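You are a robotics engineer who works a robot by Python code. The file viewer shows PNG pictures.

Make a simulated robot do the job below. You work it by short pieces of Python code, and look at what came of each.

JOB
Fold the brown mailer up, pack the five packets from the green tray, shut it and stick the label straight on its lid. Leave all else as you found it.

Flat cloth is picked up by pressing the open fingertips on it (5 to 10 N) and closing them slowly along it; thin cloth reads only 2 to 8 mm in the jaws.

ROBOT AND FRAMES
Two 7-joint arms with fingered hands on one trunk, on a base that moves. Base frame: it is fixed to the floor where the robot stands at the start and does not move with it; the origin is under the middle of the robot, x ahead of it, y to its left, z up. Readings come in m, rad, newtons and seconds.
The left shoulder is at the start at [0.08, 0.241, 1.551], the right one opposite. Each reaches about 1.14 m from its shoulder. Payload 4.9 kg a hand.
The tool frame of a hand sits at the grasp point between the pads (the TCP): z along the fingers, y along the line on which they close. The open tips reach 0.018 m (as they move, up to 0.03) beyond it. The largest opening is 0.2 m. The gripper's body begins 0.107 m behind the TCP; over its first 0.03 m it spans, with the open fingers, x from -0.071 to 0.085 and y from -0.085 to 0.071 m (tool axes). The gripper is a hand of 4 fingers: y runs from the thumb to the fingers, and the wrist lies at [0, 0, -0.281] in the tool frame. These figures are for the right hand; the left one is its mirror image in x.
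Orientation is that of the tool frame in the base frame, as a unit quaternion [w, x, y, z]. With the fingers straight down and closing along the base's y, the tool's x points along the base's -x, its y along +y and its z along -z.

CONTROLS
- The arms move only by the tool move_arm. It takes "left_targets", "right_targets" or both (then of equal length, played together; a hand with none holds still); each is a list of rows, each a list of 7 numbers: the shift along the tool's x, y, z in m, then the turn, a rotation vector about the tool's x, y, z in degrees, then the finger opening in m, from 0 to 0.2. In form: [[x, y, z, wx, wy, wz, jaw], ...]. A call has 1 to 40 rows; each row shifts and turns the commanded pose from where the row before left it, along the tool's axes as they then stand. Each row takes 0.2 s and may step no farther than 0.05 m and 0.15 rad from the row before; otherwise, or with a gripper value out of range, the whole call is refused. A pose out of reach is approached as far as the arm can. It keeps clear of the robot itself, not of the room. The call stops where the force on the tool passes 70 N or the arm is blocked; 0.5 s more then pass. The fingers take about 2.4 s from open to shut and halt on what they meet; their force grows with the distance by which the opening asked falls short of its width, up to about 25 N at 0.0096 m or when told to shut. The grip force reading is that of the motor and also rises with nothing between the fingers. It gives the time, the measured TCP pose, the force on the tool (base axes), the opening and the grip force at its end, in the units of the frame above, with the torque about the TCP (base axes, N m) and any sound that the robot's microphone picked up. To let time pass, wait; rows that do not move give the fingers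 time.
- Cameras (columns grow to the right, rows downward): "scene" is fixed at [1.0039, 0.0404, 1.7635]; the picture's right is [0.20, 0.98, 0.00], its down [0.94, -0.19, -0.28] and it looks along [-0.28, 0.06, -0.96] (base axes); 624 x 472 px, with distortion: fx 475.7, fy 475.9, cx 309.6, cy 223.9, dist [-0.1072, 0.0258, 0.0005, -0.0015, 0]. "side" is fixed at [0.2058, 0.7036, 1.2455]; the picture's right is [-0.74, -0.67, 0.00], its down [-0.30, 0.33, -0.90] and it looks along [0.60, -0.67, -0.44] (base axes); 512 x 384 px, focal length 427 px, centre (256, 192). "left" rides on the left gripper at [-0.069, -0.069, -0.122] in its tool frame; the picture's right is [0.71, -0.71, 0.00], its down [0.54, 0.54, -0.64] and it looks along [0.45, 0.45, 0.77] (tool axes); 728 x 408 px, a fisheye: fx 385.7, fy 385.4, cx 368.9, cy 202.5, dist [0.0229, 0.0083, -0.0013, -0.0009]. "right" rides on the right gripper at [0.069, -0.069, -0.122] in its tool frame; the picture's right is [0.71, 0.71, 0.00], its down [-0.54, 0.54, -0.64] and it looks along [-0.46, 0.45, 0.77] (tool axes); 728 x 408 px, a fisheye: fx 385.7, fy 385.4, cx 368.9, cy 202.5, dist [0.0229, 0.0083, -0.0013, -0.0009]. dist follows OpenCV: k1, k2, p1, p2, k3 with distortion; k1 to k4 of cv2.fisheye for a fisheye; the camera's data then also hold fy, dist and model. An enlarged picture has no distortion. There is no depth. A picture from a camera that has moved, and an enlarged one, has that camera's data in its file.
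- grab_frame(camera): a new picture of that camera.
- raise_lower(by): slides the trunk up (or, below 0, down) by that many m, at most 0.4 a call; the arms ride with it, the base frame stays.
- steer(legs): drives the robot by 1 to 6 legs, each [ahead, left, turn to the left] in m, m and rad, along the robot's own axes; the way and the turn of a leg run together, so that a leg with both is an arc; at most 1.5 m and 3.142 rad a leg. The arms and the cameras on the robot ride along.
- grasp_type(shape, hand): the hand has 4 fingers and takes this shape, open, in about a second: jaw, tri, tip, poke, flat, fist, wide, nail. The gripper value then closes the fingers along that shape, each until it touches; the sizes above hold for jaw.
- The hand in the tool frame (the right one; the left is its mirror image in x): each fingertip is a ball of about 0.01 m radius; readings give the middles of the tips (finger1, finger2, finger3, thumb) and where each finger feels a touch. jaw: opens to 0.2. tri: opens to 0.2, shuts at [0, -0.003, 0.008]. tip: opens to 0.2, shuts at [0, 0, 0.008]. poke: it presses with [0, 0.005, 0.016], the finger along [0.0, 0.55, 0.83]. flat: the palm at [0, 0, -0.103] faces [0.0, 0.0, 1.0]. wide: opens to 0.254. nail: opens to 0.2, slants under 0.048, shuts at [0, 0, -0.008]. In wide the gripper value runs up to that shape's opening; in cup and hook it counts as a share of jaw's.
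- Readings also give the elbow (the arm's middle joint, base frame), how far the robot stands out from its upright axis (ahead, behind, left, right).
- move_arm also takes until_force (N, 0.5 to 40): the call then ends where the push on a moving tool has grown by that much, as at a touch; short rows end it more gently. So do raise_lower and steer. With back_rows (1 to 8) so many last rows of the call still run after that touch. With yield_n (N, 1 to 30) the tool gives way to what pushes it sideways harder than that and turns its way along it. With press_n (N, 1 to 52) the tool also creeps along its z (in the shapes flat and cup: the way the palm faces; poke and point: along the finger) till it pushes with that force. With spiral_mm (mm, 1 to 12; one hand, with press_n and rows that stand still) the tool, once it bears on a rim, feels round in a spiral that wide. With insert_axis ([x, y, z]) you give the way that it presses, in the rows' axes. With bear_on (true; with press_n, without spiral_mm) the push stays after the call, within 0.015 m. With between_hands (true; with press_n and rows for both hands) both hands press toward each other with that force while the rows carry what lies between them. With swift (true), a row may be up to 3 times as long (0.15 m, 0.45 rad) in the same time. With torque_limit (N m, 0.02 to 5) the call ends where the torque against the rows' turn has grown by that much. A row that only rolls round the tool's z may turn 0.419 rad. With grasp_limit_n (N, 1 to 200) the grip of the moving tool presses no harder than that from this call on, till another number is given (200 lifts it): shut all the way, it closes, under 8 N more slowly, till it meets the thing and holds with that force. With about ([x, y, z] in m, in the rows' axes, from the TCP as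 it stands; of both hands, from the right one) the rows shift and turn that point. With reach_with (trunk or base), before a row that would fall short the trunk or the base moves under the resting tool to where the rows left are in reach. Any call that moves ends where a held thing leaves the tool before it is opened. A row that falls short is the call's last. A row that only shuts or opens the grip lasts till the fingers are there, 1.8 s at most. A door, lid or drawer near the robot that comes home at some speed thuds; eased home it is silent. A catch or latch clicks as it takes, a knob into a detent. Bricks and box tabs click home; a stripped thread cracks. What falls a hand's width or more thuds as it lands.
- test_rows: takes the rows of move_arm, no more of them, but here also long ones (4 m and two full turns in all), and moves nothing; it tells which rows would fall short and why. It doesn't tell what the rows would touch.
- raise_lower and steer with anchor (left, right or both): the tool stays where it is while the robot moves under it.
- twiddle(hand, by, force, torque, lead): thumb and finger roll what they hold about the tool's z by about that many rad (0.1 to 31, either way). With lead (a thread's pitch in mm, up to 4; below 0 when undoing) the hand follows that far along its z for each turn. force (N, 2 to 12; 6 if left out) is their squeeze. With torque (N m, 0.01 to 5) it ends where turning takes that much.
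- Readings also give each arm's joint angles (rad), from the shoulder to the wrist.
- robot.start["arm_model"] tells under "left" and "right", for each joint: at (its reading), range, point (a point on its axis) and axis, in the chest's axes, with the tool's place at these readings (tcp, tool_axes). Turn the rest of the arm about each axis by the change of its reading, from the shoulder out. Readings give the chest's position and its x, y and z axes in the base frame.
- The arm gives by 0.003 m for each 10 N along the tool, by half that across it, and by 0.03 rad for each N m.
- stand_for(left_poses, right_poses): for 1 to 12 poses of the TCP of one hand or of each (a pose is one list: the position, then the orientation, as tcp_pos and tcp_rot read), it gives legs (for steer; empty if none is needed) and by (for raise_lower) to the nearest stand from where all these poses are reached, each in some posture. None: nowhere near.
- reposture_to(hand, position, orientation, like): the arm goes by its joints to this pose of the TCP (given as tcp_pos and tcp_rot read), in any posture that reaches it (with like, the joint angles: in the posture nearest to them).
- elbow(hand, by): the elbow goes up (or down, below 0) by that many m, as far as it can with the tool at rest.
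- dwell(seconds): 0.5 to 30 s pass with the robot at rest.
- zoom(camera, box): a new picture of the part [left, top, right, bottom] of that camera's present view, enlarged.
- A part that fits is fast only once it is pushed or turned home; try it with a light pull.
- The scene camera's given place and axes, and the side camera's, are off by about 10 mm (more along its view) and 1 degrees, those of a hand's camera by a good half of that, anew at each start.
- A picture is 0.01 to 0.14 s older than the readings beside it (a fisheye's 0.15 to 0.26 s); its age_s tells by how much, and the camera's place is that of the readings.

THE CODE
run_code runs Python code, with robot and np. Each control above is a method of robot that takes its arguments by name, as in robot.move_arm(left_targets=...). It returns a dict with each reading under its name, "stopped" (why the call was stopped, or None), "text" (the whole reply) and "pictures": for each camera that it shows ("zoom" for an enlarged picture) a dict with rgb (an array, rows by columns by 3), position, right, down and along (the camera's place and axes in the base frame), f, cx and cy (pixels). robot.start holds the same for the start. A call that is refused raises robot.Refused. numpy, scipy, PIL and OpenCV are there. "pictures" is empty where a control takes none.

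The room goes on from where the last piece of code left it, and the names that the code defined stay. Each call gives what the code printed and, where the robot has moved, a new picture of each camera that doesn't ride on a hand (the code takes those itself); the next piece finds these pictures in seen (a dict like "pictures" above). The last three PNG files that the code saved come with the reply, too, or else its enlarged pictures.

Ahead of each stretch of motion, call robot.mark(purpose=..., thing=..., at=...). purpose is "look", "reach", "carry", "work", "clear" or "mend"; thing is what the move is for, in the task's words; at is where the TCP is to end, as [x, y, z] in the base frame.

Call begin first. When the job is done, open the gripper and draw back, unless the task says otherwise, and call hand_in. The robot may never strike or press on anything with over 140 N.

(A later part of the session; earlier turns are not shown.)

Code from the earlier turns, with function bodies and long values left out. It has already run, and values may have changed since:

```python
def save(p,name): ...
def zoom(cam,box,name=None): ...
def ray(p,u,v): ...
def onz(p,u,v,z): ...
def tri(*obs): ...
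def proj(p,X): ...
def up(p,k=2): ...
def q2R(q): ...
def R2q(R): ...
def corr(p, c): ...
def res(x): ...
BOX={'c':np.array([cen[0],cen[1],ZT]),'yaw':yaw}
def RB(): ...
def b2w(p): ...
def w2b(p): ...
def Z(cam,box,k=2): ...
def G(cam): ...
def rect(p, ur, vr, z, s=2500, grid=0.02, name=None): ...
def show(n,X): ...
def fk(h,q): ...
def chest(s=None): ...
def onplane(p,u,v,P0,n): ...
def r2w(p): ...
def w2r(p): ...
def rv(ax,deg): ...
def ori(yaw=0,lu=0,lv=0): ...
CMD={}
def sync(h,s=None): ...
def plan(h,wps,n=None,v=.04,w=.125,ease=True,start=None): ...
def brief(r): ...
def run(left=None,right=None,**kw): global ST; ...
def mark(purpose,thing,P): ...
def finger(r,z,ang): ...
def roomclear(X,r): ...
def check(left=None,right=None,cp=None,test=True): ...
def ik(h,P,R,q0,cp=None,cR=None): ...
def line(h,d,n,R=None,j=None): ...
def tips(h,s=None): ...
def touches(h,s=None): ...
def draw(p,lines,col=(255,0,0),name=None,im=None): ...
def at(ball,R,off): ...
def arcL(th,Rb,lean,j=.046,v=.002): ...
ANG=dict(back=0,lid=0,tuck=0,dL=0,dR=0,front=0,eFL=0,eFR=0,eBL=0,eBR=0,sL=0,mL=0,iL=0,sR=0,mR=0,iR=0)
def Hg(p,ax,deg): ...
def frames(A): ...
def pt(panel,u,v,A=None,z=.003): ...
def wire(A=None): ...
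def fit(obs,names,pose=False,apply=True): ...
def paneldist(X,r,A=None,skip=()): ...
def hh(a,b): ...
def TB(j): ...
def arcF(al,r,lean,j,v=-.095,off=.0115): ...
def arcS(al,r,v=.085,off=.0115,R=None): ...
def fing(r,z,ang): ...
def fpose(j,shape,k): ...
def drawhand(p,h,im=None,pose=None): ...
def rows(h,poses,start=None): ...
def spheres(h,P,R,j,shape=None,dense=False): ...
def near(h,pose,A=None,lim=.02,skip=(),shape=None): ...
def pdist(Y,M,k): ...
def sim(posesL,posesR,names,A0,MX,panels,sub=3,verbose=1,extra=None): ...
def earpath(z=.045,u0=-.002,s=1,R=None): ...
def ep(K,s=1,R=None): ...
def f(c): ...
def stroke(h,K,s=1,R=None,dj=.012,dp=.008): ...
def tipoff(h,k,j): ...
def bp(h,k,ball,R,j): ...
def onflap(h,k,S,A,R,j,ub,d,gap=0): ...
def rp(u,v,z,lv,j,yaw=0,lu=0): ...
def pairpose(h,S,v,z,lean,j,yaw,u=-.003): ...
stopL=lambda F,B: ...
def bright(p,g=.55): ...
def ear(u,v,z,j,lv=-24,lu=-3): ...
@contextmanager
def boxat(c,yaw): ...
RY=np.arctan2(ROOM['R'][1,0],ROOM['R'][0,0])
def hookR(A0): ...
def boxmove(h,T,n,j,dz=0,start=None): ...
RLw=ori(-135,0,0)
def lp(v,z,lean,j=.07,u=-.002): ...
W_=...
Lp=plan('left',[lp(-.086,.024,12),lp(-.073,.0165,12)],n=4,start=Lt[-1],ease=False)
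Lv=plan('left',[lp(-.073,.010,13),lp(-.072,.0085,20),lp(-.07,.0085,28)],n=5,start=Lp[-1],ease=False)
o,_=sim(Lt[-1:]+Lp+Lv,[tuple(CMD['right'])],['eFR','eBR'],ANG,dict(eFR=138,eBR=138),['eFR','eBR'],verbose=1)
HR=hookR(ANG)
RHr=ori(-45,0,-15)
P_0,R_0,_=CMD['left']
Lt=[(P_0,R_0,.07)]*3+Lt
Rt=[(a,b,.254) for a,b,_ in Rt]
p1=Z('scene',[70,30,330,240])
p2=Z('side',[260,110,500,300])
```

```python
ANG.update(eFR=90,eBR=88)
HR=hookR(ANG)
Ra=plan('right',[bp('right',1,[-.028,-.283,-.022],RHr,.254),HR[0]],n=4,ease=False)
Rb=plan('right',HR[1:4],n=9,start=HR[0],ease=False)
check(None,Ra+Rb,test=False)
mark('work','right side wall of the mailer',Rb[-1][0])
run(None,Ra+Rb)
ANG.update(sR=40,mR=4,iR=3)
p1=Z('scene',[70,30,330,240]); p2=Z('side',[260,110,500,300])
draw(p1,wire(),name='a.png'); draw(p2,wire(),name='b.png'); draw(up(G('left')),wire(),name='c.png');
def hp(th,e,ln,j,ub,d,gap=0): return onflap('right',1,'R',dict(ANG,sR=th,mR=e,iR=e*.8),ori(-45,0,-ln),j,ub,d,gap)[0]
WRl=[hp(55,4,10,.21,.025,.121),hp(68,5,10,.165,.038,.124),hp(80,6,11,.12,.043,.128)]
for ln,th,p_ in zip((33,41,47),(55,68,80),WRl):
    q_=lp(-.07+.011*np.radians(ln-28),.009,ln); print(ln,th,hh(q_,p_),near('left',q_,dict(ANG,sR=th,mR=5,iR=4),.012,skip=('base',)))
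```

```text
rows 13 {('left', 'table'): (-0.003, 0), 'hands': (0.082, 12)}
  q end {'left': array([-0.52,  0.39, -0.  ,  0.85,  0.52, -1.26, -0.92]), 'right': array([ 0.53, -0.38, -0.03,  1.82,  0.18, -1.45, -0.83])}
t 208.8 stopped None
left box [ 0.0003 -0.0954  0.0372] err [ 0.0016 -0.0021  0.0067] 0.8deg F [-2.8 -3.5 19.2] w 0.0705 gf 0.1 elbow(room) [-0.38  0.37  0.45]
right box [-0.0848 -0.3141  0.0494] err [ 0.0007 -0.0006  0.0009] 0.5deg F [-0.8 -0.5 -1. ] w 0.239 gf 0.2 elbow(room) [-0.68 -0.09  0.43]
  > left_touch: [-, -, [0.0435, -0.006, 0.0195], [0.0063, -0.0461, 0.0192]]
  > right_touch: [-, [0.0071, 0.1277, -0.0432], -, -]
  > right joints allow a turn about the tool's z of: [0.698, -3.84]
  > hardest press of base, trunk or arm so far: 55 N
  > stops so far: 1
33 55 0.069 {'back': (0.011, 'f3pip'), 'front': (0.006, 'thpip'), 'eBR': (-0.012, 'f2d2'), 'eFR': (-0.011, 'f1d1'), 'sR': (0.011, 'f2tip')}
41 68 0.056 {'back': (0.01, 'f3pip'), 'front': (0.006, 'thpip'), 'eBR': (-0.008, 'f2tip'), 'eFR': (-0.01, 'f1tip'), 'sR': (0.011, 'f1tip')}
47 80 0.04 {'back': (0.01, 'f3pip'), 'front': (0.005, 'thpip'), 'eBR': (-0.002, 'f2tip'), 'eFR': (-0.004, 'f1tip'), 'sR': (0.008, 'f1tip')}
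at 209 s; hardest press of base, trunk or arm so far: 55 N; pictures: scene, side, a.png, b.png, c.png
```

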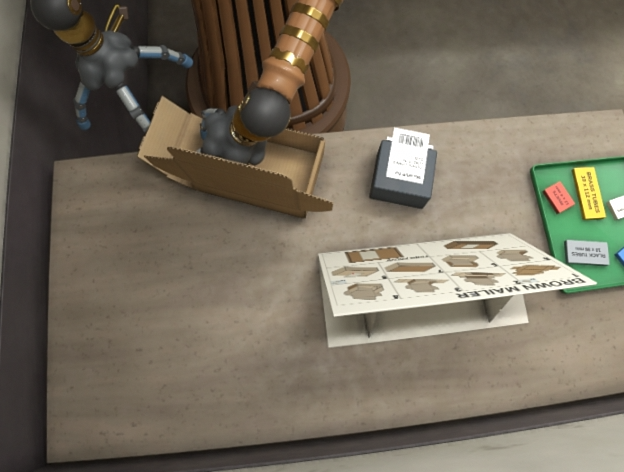

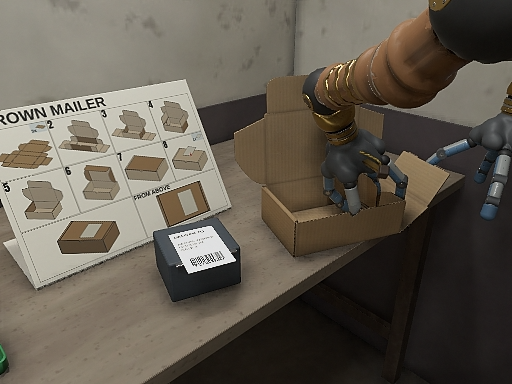

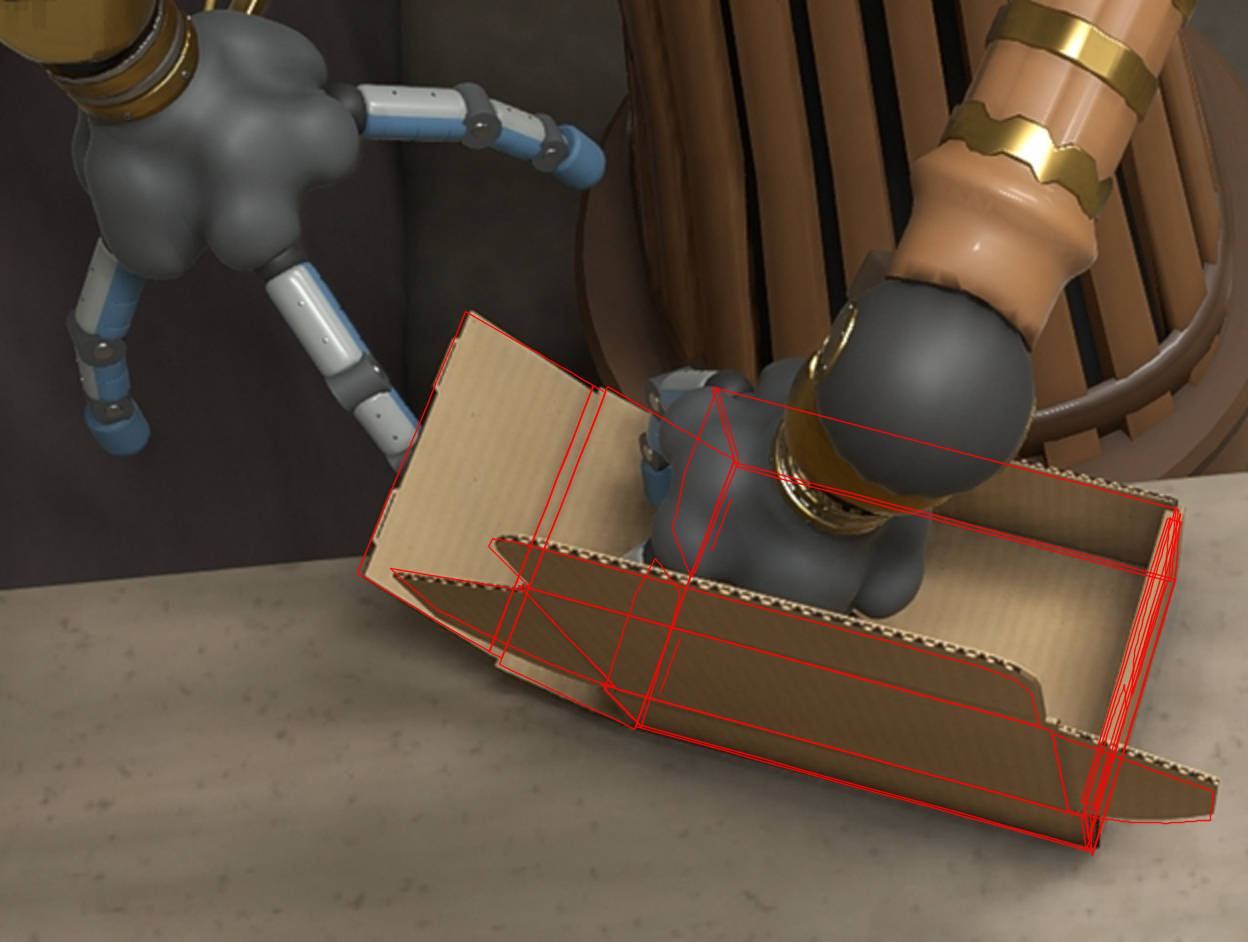

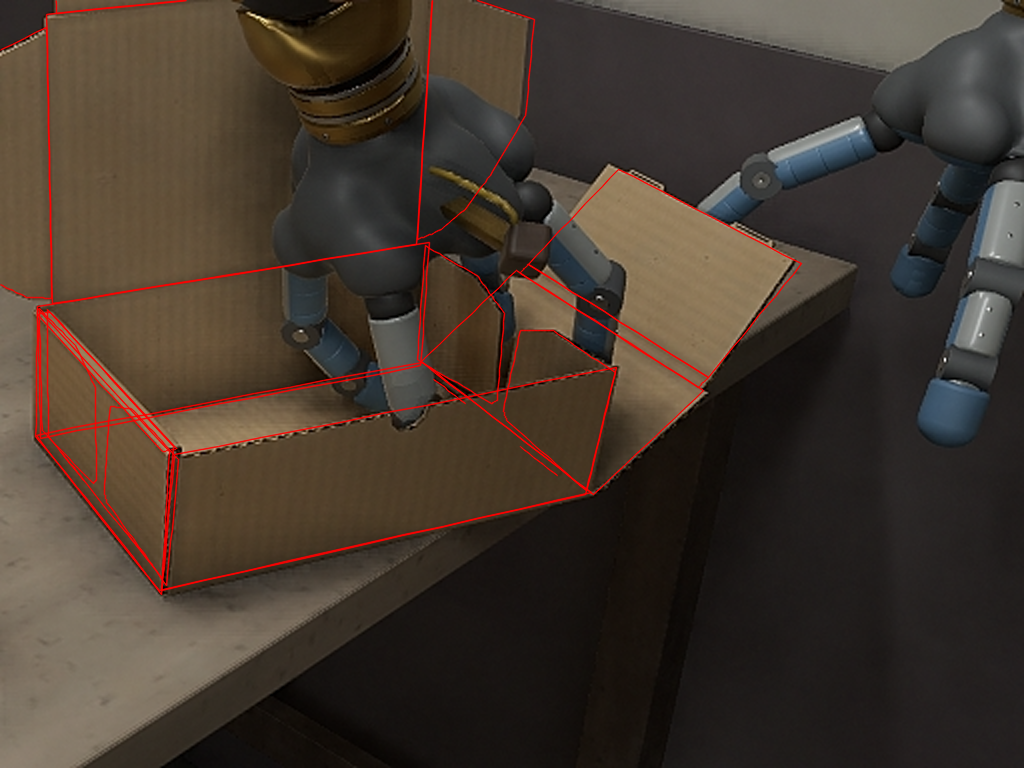

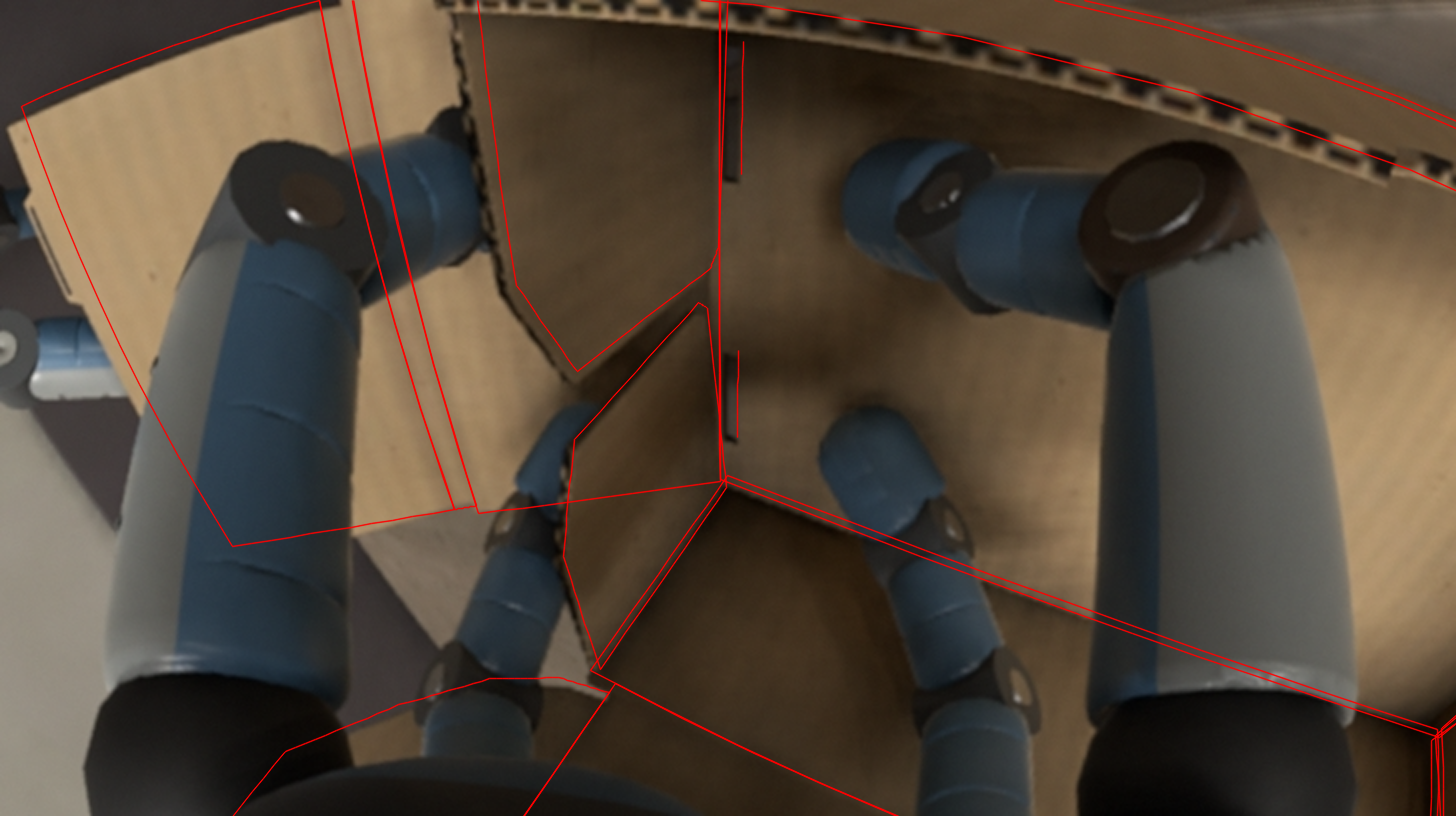

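```python
Rc=plan('right',WRl,n=11,ease=False)
Lc=plan('left',[lp(-.07+.011*np.radians(ln-28),.009,ln) for ln in(33,41,47)],n=10,ease=False)
Rd=plan('right',[hp(70,3,11,.105,.044,.128),hp(60,1,12,.104,.044,.128)],n=4,start=Rc[-1],ease=False)
check(Lc,Rc+Rd)
run(Lc,Rc+Rd)
print(tips('left'),tips('right'))
ANG.update(sR=60,mR=1,iR=1,eFR=108,eBR=105)
p1=Z('scene',[70,30,330,240]); p2=Z('side',[260,110,500,300])
draw(p1,wire(),name='a.png'); draw(p2,wire(),name='b.png'); draw(up(G('left')),wire(),name='c.png');
```

```text
rows 15 {('left', 'table'): (-0.002, 8), 'hands': (0.04, 10)}
  q end {'left': array([-0.37,  0.52,  0.  ,  0.49,  0.86, -1.28, -1.28]), 'right': array([ 0.28, -0.2 ,  0.04,  1.8 ,  0.21, -1.56, -0.61])}
  test: every row is in reach
left fingertips at the last pose, as now bent (base frame): [[0.521, -0.052, 0.835], [0.577, -0.082, 0.834], [0.598, -0.043, 0.788], [0.542, -0.015, 0.789]]
right fingertips at the last pose, as now bent (base frame): [[0.445, -0.07, 0.905], [0.611, -0.157, 0.906], [0.526, -0.318, 0.865], [0.36, -0.232, 0.867]]
t 212.5 stopped None
left box [-0.0007 -0.0827  0.043 ] err [ 0.0009 -0.001   0.0053] 0.5deg F [-1.8 -2.3 19.8] w 0.0691 gf 0.1 elbow(room) [-0.35  0.37  0.47]
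right box [ 0.0001 -0.2527  0.0989] err [0.     0.0002 0.0003] 0.4deg F [ 0.6 -0.8 -0.6] w 0.1061 gf 0.0 elbow(room) [-0.6  -0.08  0.4 ]
  > left_touch: [[-0.0561, -0.0077, -0.0081], [0.0076, 0.057, -0.0097], [0.0525, -0.0054, 0.0154], [0.0057, -0.0455, 0.0189]]
  > right_touch: [[0.0917, 0.0069, -0.0272], -, -, -]
  > left joints allow a turn about the tool's z of: [1.745, -4.189]
  > right joints allow a turn about the tool's z of: [3.665, -3.665]
  > hardest press of base, trunk or arm so far: 55 N
  > stops so far: 1
[[-0.0322 -0.1104  0.0609]
 [ 0.0312 -0.1103  0.0607]
 [ 0.0313 -0.0683  0.0138]
 [-0.0316 -0.0667  0.0156]] [[-0.0483 -0.203   0.1001]
 [ 0.0435 -0.2089  0.1   ]
 [ 0.0441 -0.2937  0.0818]
 [-0.0433 -0.2939  0.082 ]]
at 213 s; hardest press of base, trunk or arm so far: 55 N; pictures: scene, side, a.png, b.png, c.png
```

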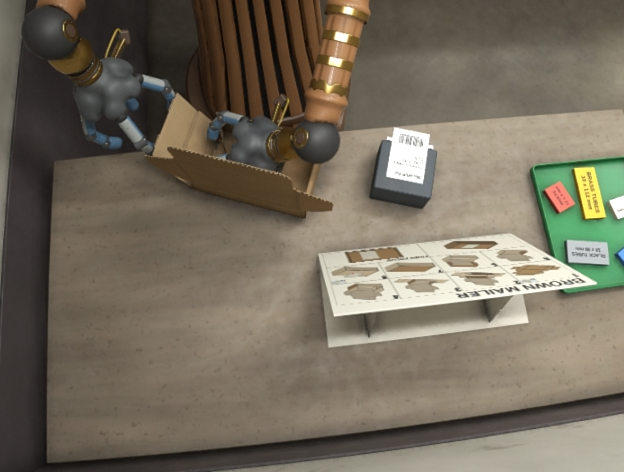

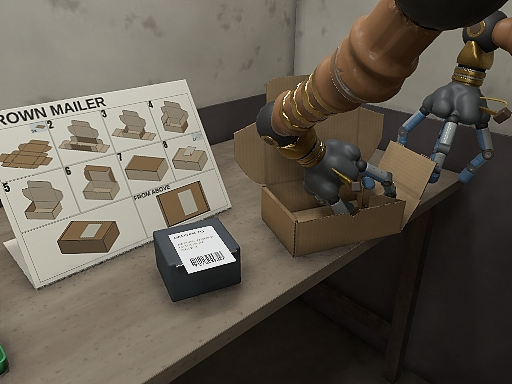

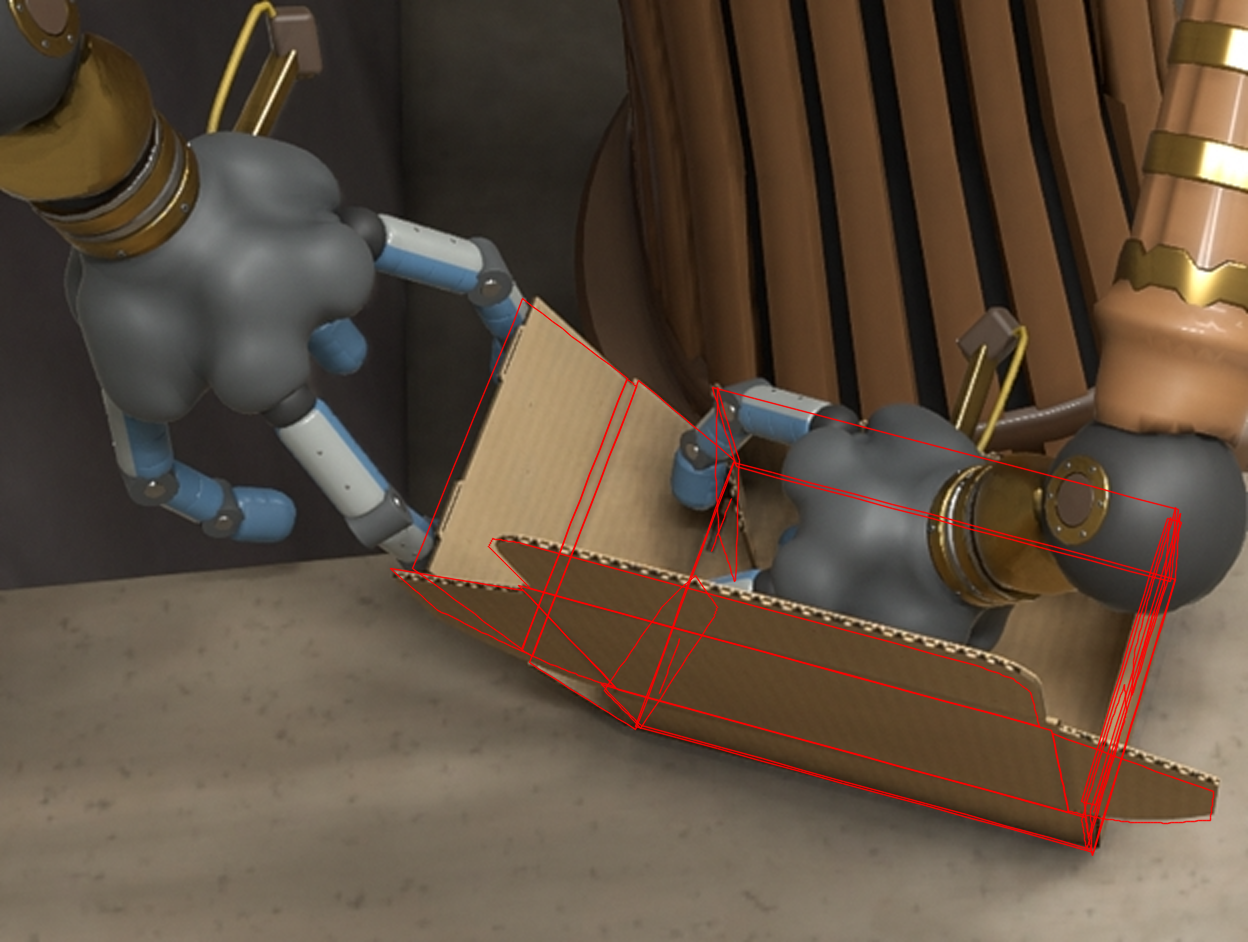

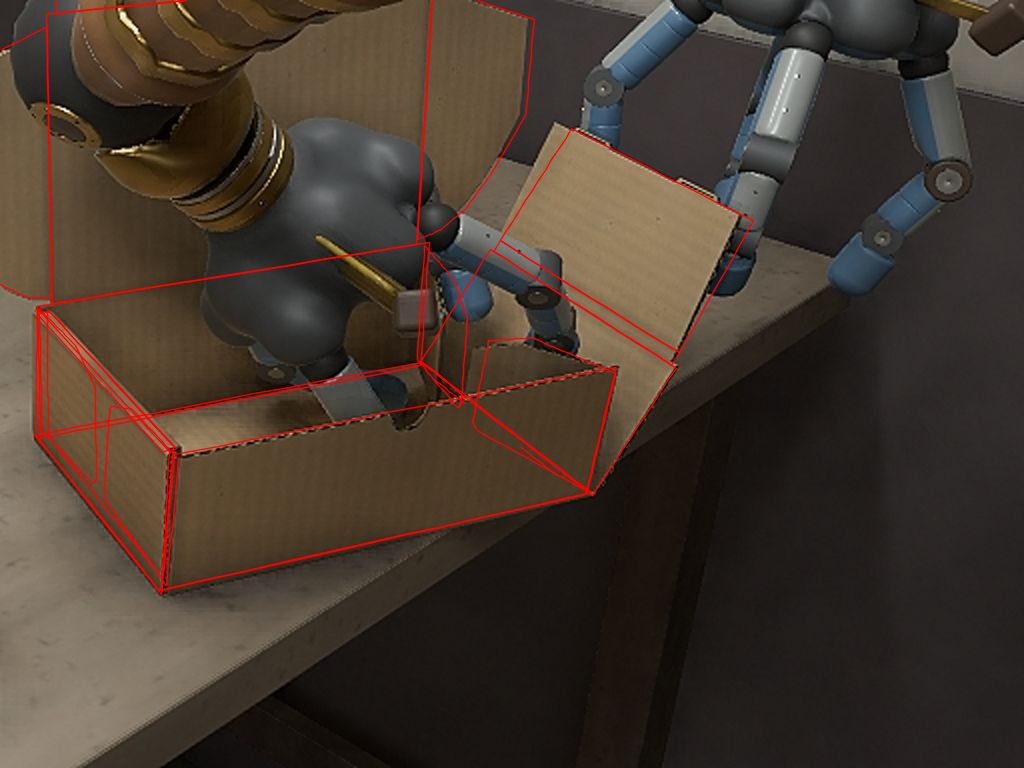

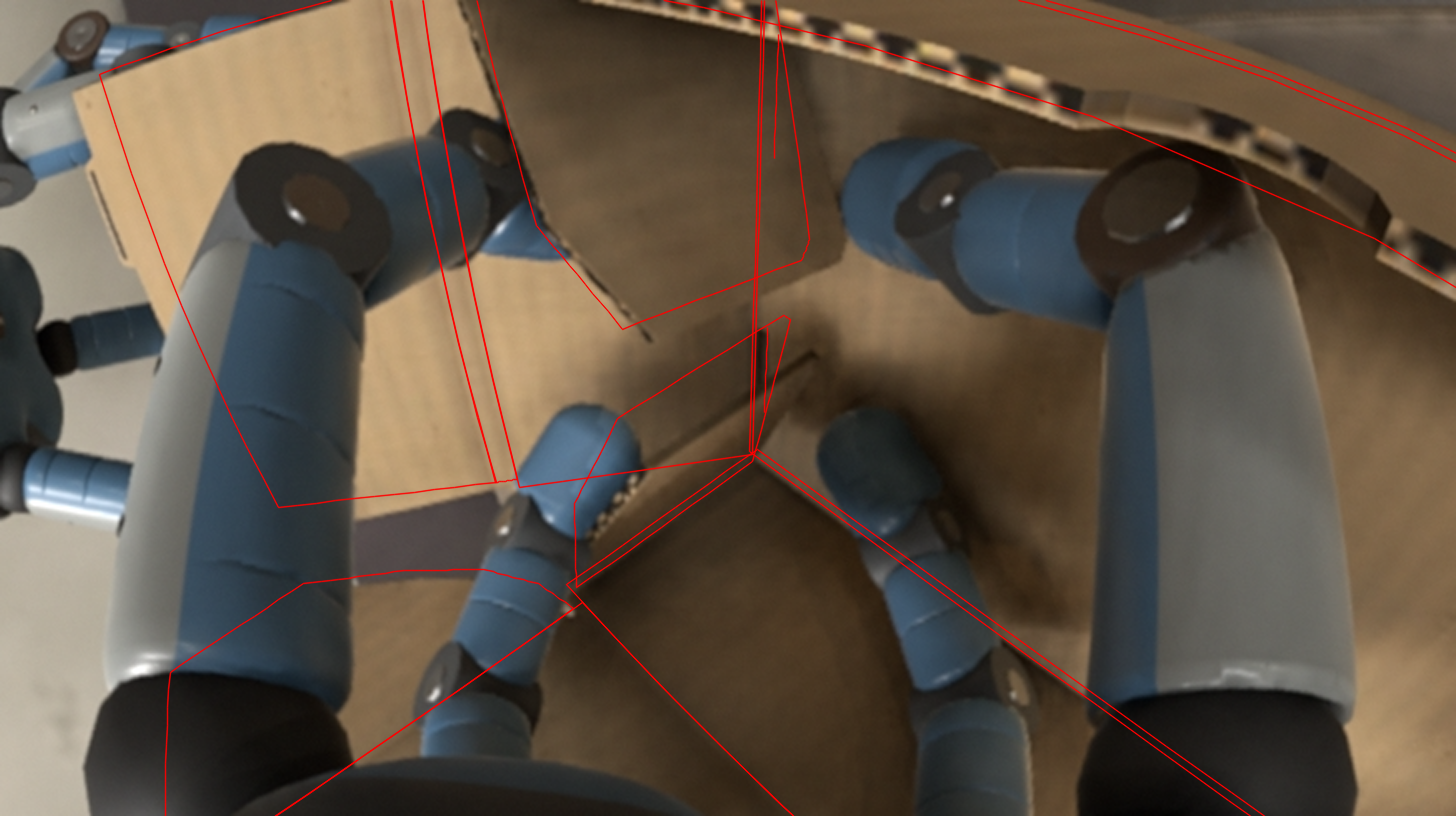

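```python
ANG.update(sR=63,eFR=88,eBR=88)
La=plan('left',[lp(-.069,.0095,34)],n=3,ease=False)
Lb=plan('left',[lp(-.07,.04,32),lp(-.066,.066,30),lp(-.02,.066,26,.055),lp(.036,.04,21,.04),lp(.046,.018,20,.04)],n=13,start=La[-1],ease=False)
Lc=plan('left',[lp(.046,.009,20,.04)],n=2,start=Lb[-1],ease=False)
for i,p_ in enumerate(La+Lb+Lc): print(i,near('left',p_,ANG,.006,skip=('base',)))
ROLLR=[(.178,.119,10,.09),(.135,.135,12,.09),(.106,.136,14,.09),(.081,.123,17,.09),(.066,.103,18,.09),(.0595,.086,18,.09),(.058,.066,11,.09),(.059,.050,4,.09),(.071,.037,0,.07),(.085,.03,0,.05),(.099,.028,0,.03)]
WRr=[pairpose('right','R',*x,-45,u=-.002) for x in ROLLR]
print([hh(Lc[-1],p_) for p_ in WRr])
mark('reach','floor of the mailer',Lc[-1][0])
check(La+Lb+Lc,None,test=False)
run(La+Lb+Lc)
print(tips('left'))
p1=Z('scene',[70,30,330,240]); p2=Z('side',[260,110,500,300])
draw(p1,wire(),name='a.png'); draw(p2,wire(),name='b.png'); draw(up(G('left')),wire(),name='c.png');
```

```text
0 {'eBR': (-0.007, 'f2tip'), 'eFR': (-0.007, 'f1tip')}
1 {'eBR': (-0.011, 'f2tip'), 'eFR': (-0.011, 'f1tip')}
2 {'eBR': (-0.012, 'f2d2'), 'eFR': (-0.012, 'f1d2')}
3 {'eBR': (-0.012, 'f2d2'), 'eFR': (-0.011, 'f1d2')}
4 {'eBR': (-0.008, 'f2tip'), 'eFR': (-0.008, 'f1tip')}
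5 {'eBR': (0.005, 'f2tip'), 'eFR': (0.005, 'f1tip')}
6 {}
7 {}
8 {}
9 {}
10 {}
11 {}
12 {}
13 {}
14 {}
15 {}
16 {}
17 {'mL': (0.005, 'f3prox'), 'iL': (0.005, 'f3prox')}
[0.157, 0.119, 0.093, 0.065, 0.044, 0.035, 0.033, 0.024, 0.021, 0.031, 0.044]
rows 18 {('left', 'table'): (-0.002, 0), 'hands': (0.063, 5)}
  q end {'left': array([-0.37,  0.38, -0.  ,  0.89,  0.36, -1.33, -1.  ]), 'right': array([ 0.32, -0.21,  0.  ,  1.8 ,  0.21, -1.56, -0.62])}
t 216.8 stopped None
left box [-0.0024  0.028   0.0285] err [-0.0007 -0.0005  0.0047] 0.3deg F [-4.1  1.4 15.4] w 0.0402 gf 0.0 elbow(room) [-0.38  0.4   0.45]
right box [-0.0006 -0.2521  0.099 ] err [-0.0003  0.001   0.0004] 0.1deg F [-0.8  0.7  0.1] w 0.1048 gf 0.1 elbow(room) [-0.6  -0.08  0.4 ]
  > left_touch: [-, -, [0.0262, -0.0039, 0.0184], [0.006, -0.0279, 0.0177]]
  > right_touch: [-, [0.0073, 0.0883, -0.0191], -, -]
  > left joints allow a turn about the tool's z of: [2.269, -4.014]
  > hardest press of base, trunk or arm so far: 55 N
  > stops so far: 1
[[-0.0236  0.0051  0.0281]
 [ 0.018   0.0059  0.028 ]
 [ 0.0185  0.0435  0.0153]
 [-0.022   0.0436  0.0152]]
at 217 s; hardest press of base, trunk or arm so far: 55 N; pictures: scene, side, a.png, b.png, c.png
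```

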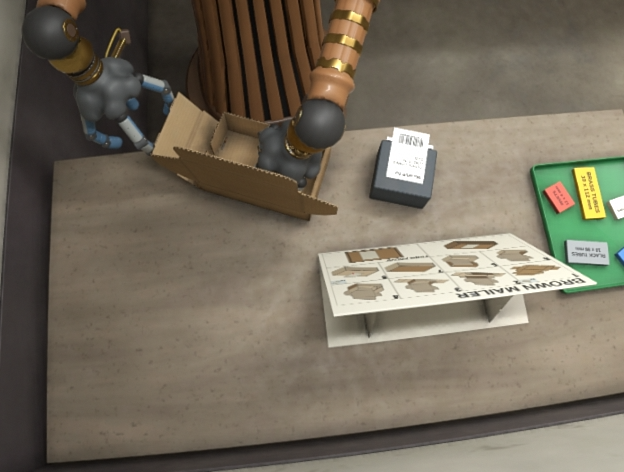

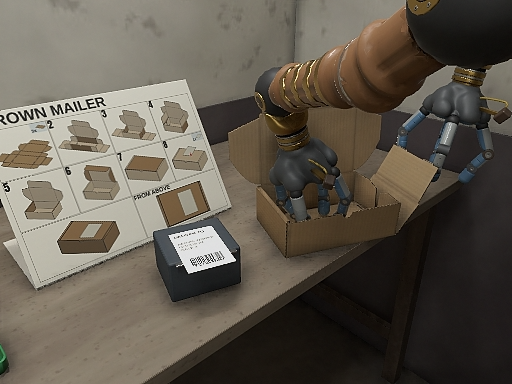

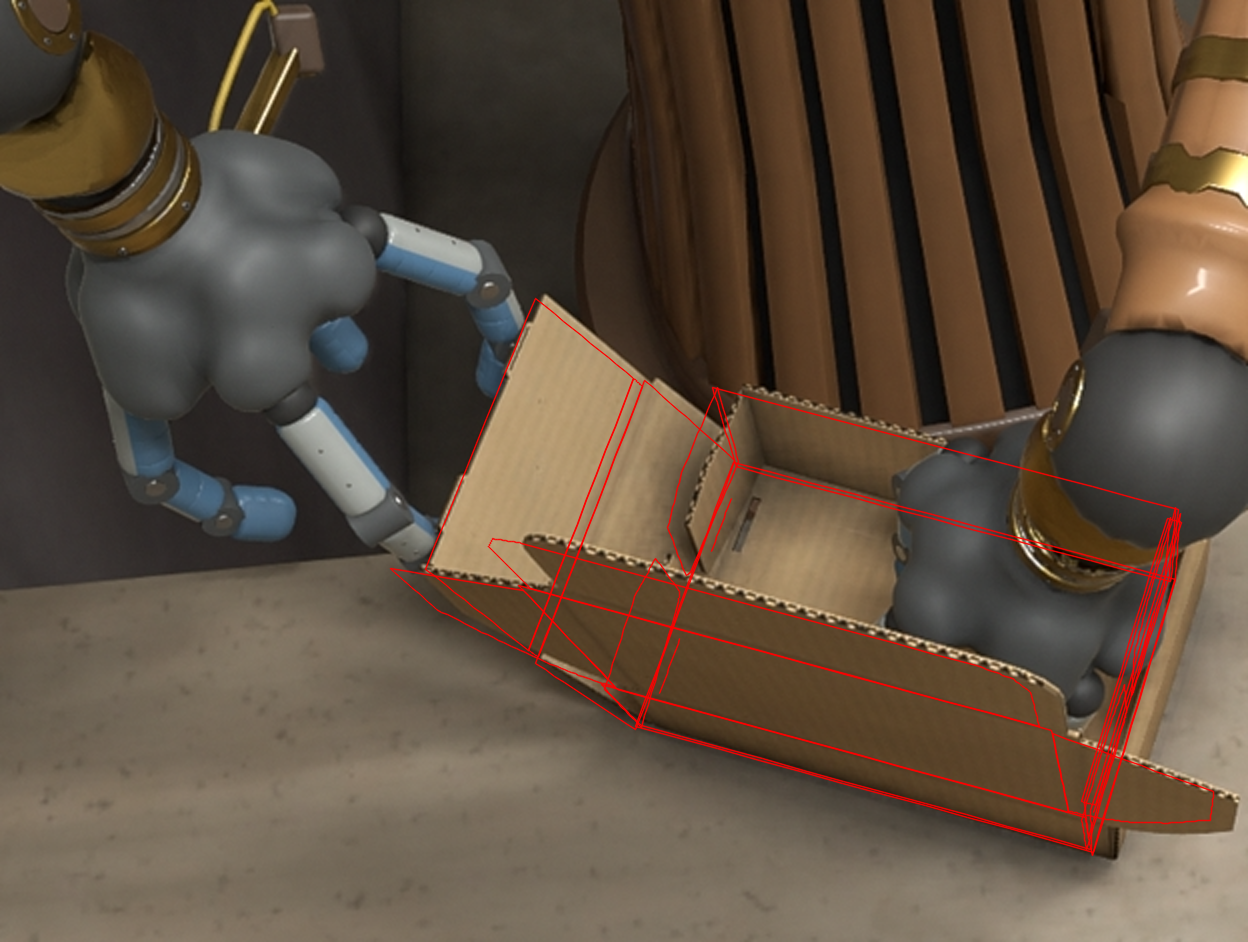

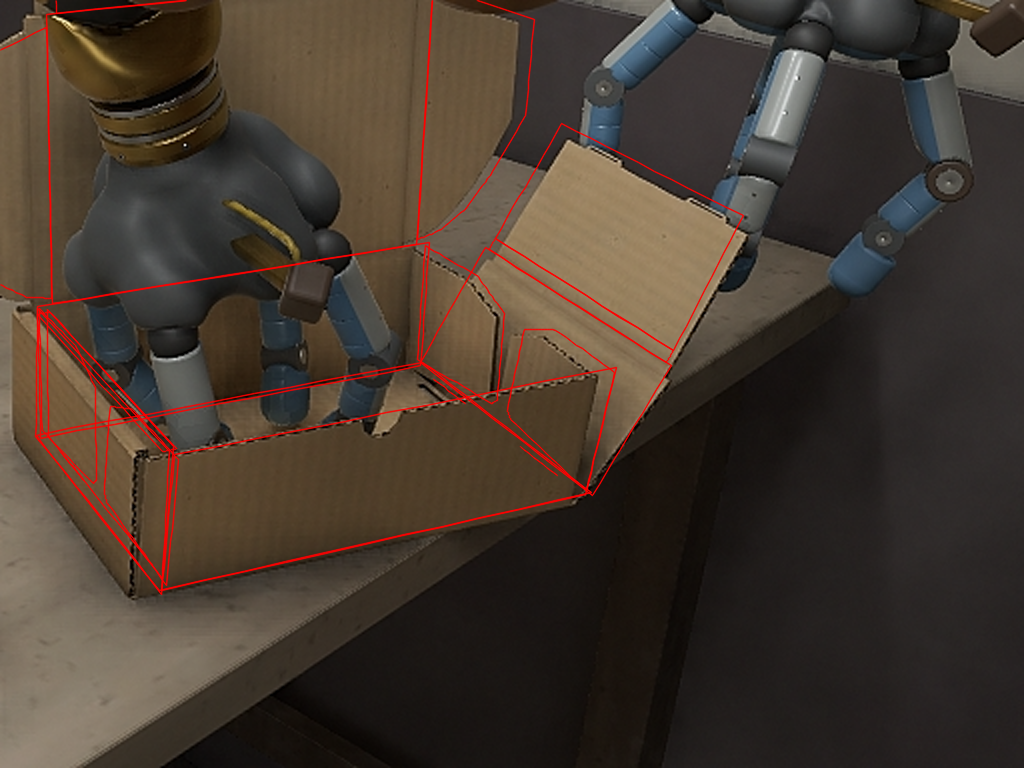

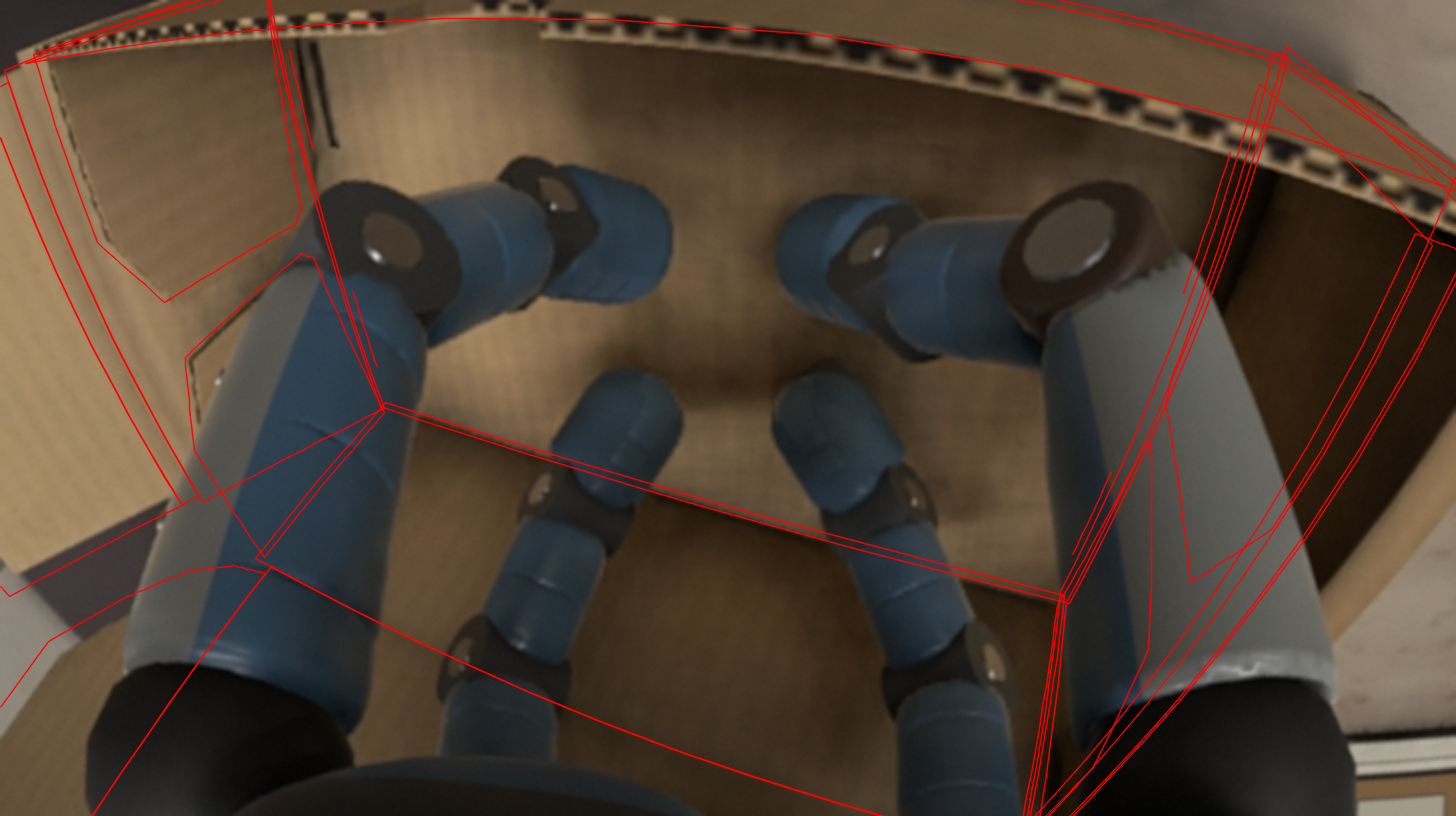

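```python
fit([(p1,'iR',-.07,-.276,547,296),(p1,'sR',-.0775,-.1965,657,379),(p1,'front',-.151,-.118,745,388),(p1,'dL',.271,.176,1238,799),(p1,'lid',.301,.11,1068,735),(p1,'base',.076,.12,1115,857),
     (p2,'iR',.07,-.276,567,141),(p2,'iR',-.07,-.276,742,231),(p2,'sR',-.0775,-.1965,667,382),(p2,'front',-.151,-.118,596,376),(p2,'front',-.151,.118,143,456),(p2,'base',-.076,.12,133,595),(p2,'base',-.076,-.12,578,499),(p2,'dR',.271,-.176,518,20)],['sR','back','front'],pose=True)
draw(p1,wire(),name='a.png'); draw(p2,wire(),name='b.png');
print(w2r(BOX['c']),np.degrees(BOX['yaw']-RY),tips('left'),tips('right'))
```

```text
{'sR': np.float64(58.0), 'back': np.float64(84.8), 'front': np.float64(86.9)} pose [ 3.7 11.4 -1. ] res [-2. -1.  6. -1. -6.  1. -1.  2.  8.  2. -1.  0.  1. -4.  4.  1. -3. -4.  1. -2.  3.  2. -0.  1. -4.  2.  5.  3.]
[-0.0691  0.1502  0.    ] -22.976509223502728 [[-0.0214 -0.007   0.0281]
 [ 0.0201 -0.0055  0.028 ]
 [ 0.0199  0.0321  0.0153]
 [-0.0205  0.0315  0.0152]] [[-0.0381 -0.2206  0.1001]
 [ 0.0484 -0.2193  0.1002]
 [ 0.0508 -0.304   0.0822]
 [-0.0365 -0.306   0.0822]]
at 217 s; hardest press of base, trunk or arm so far: 55 N; pictures: a.png, b.png
```

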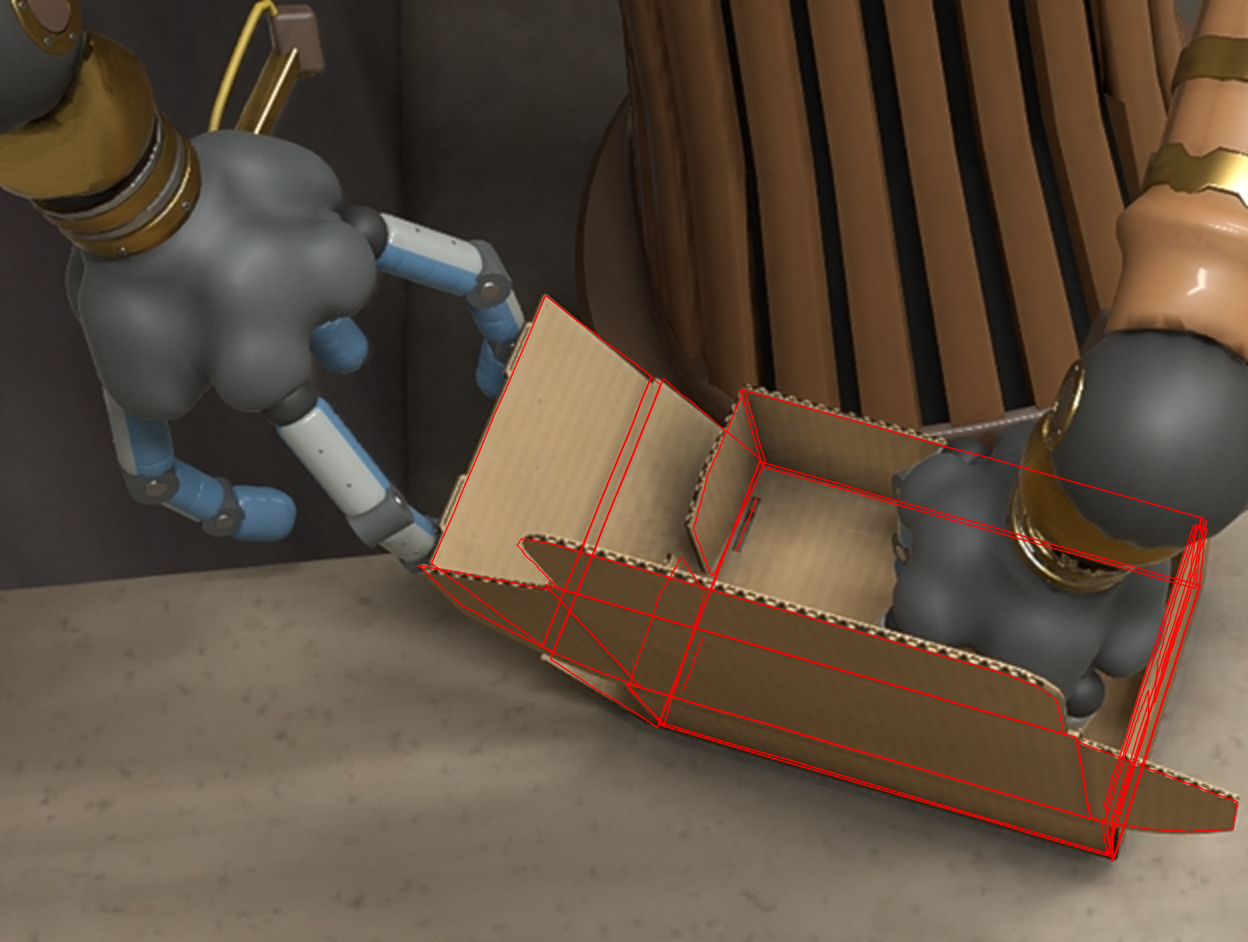

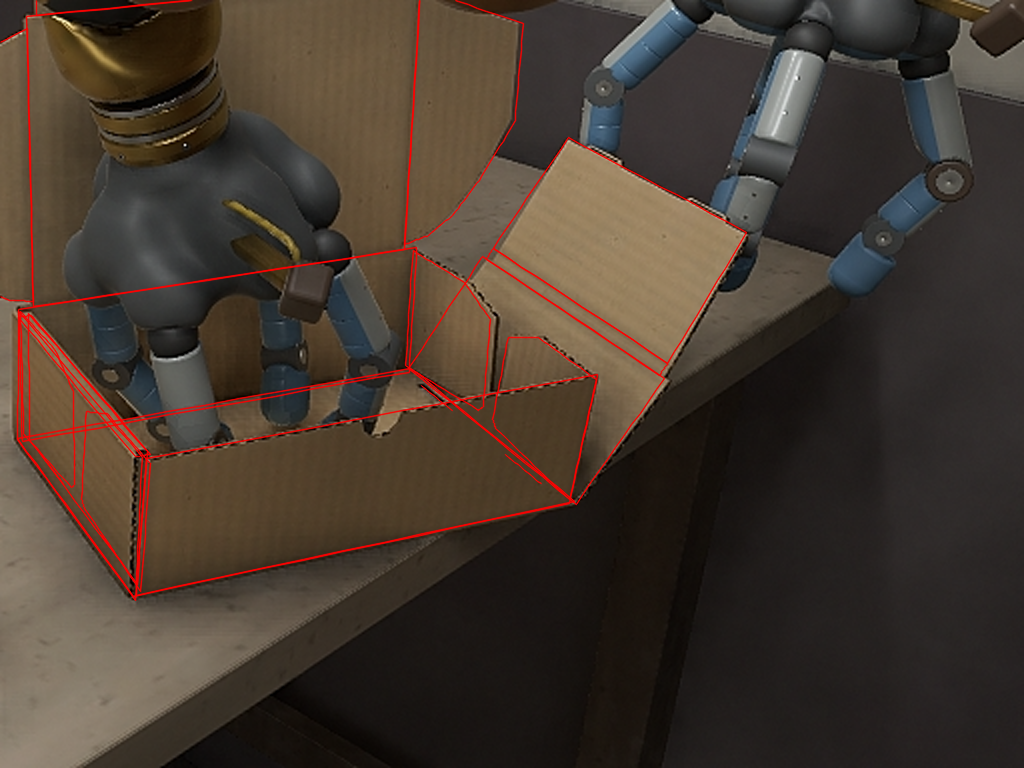

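```python
def pivot(pose,c,axis,deg,shift=(0,0,0)):
    P,R,j=pose; M=rv(RB()@np.array(axis,float),deg); c=b2w(c); return (c+M@(P-c)+RB()@np.array(shift,float),M@R,j)
Lp=[pivot(CMD['left'],[0,.032,.0095],[-1,0,0],a,[0,.011*np.radians(a),0]) for a in np.linspace(0,11,9)[1:]]
ROLLR=[(.185,.115,11,.09),(.135,.135,12,.09),(.106,.136,14,.09),(.081,.123,17,.09),(.066,.103,18,.09),(.0595,.086,18,.09),(.058,.066,11,.09),(.059,.050,4,.09),(.071,.037,0,.07),(.085,.03,0,.05),(.099,.027,0,.03)]
WRr=[pairpose('right','R',*x,-45,u=-.001) for x in ROLLR]
print([hh(Lp[-1],p_) for p_ in WRr],near('left',Lp[-1],ANG,.01,skip=('base',)))
Rr=plan('right',WRr[:6],n=21,ease=False); Rr=[(a,b,.09) for a,b,_ in Rr]
print([near('right',p_,ANG,.008,skip=('sR','mR','iR','eFR','eBR')) for p_ in WRr])
check(Lp,Rr,test=False)
mark('work','right inner wall of the mailer',Rr[-1][0])
run(Lp,Rr)
print(tips('right'))
ANG.update(sR=91,mR=85,iR=13,eFR=90,eBR=90)
p1=Z('scene',[110,60,340,240]); p2=Z('side',[290,110,490,260])
draw(p1,wire(),name='a.png'); draw(p2,wire(),name='b.png'); draw(up(G('right')),wire(),name='c.png');
```

```text
[0.166, 0.121, 0.094, 0.067, 0.047, 0.04, 0.037, 0.025, 0.025, 0.036, 0.049] {'eBL': (0.0, 'f3p2'), 'eFL': (0.002, 'thp2'), 'sL': (0.003, 'f3p2'), 'mL': (-0.004, 'f3p2'), 'iL': (-0.004, 'f3p2')}
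[{}, {}, {}, {}, {}, {}, {}, {}, {}, {}, {}]
rows 21 {('left', 'table'): (-0.002, 20), 'hands': (0.04, 20)}
  q end {'left': array([-0.28,  0.45,  0.  ,  0.73,  0.54, -1.34, -1.16]), 'right': array([-0.01, -0.11, -0.01,  1.66,  0.27, -1.39, -0.3 ])}
t 221.8 stopped None
left box [0.0003 0.0225 0.0326] err [0.0007 0.     0.0062] 0.4deg F [-2.3 -2.3 18.5] w 0.0399 gf 0.0 elbow(room) [-0.36  0.4   0.46]
right box [-0.0014 -0.0982  0.0833] err [0.     0.0008 0.0017] 0.4deg F [-0.8 -0.3  1.9] w 0.0902 gf 0.0 elbow(room) [-0.55 -0.07  0.4 ]
  > left_touch: [-, -, [0.0283, -0.0048, 0.0192], [0.0059, -0.0303, 0.0185]]
  > right_touch: [[0.0543, -0.006, 0.0201], [-0.0066, 0.0557, 0.0202], -, -]
  > left joints allow a turn about the tool's z of: [1.92, -4.189]
  > right joints allow a turn about the tool's z of: [3.316, -2.793]
  > hardest press of base, trunk or arm so far: 55 N
  > stops so far: 1
[[-0.0408 -0.0591  0.0881]
 [ 0.0382 -0.0582  0.0875]
 [ 0.0367 -0.1323  0.0637]
 [-0.0399 -0.1321  0.0638]]
at 222 s; hardest press of base, trunk or arm so far: 55 N; pictures: scene, side, a.png, b.png, c.png
```

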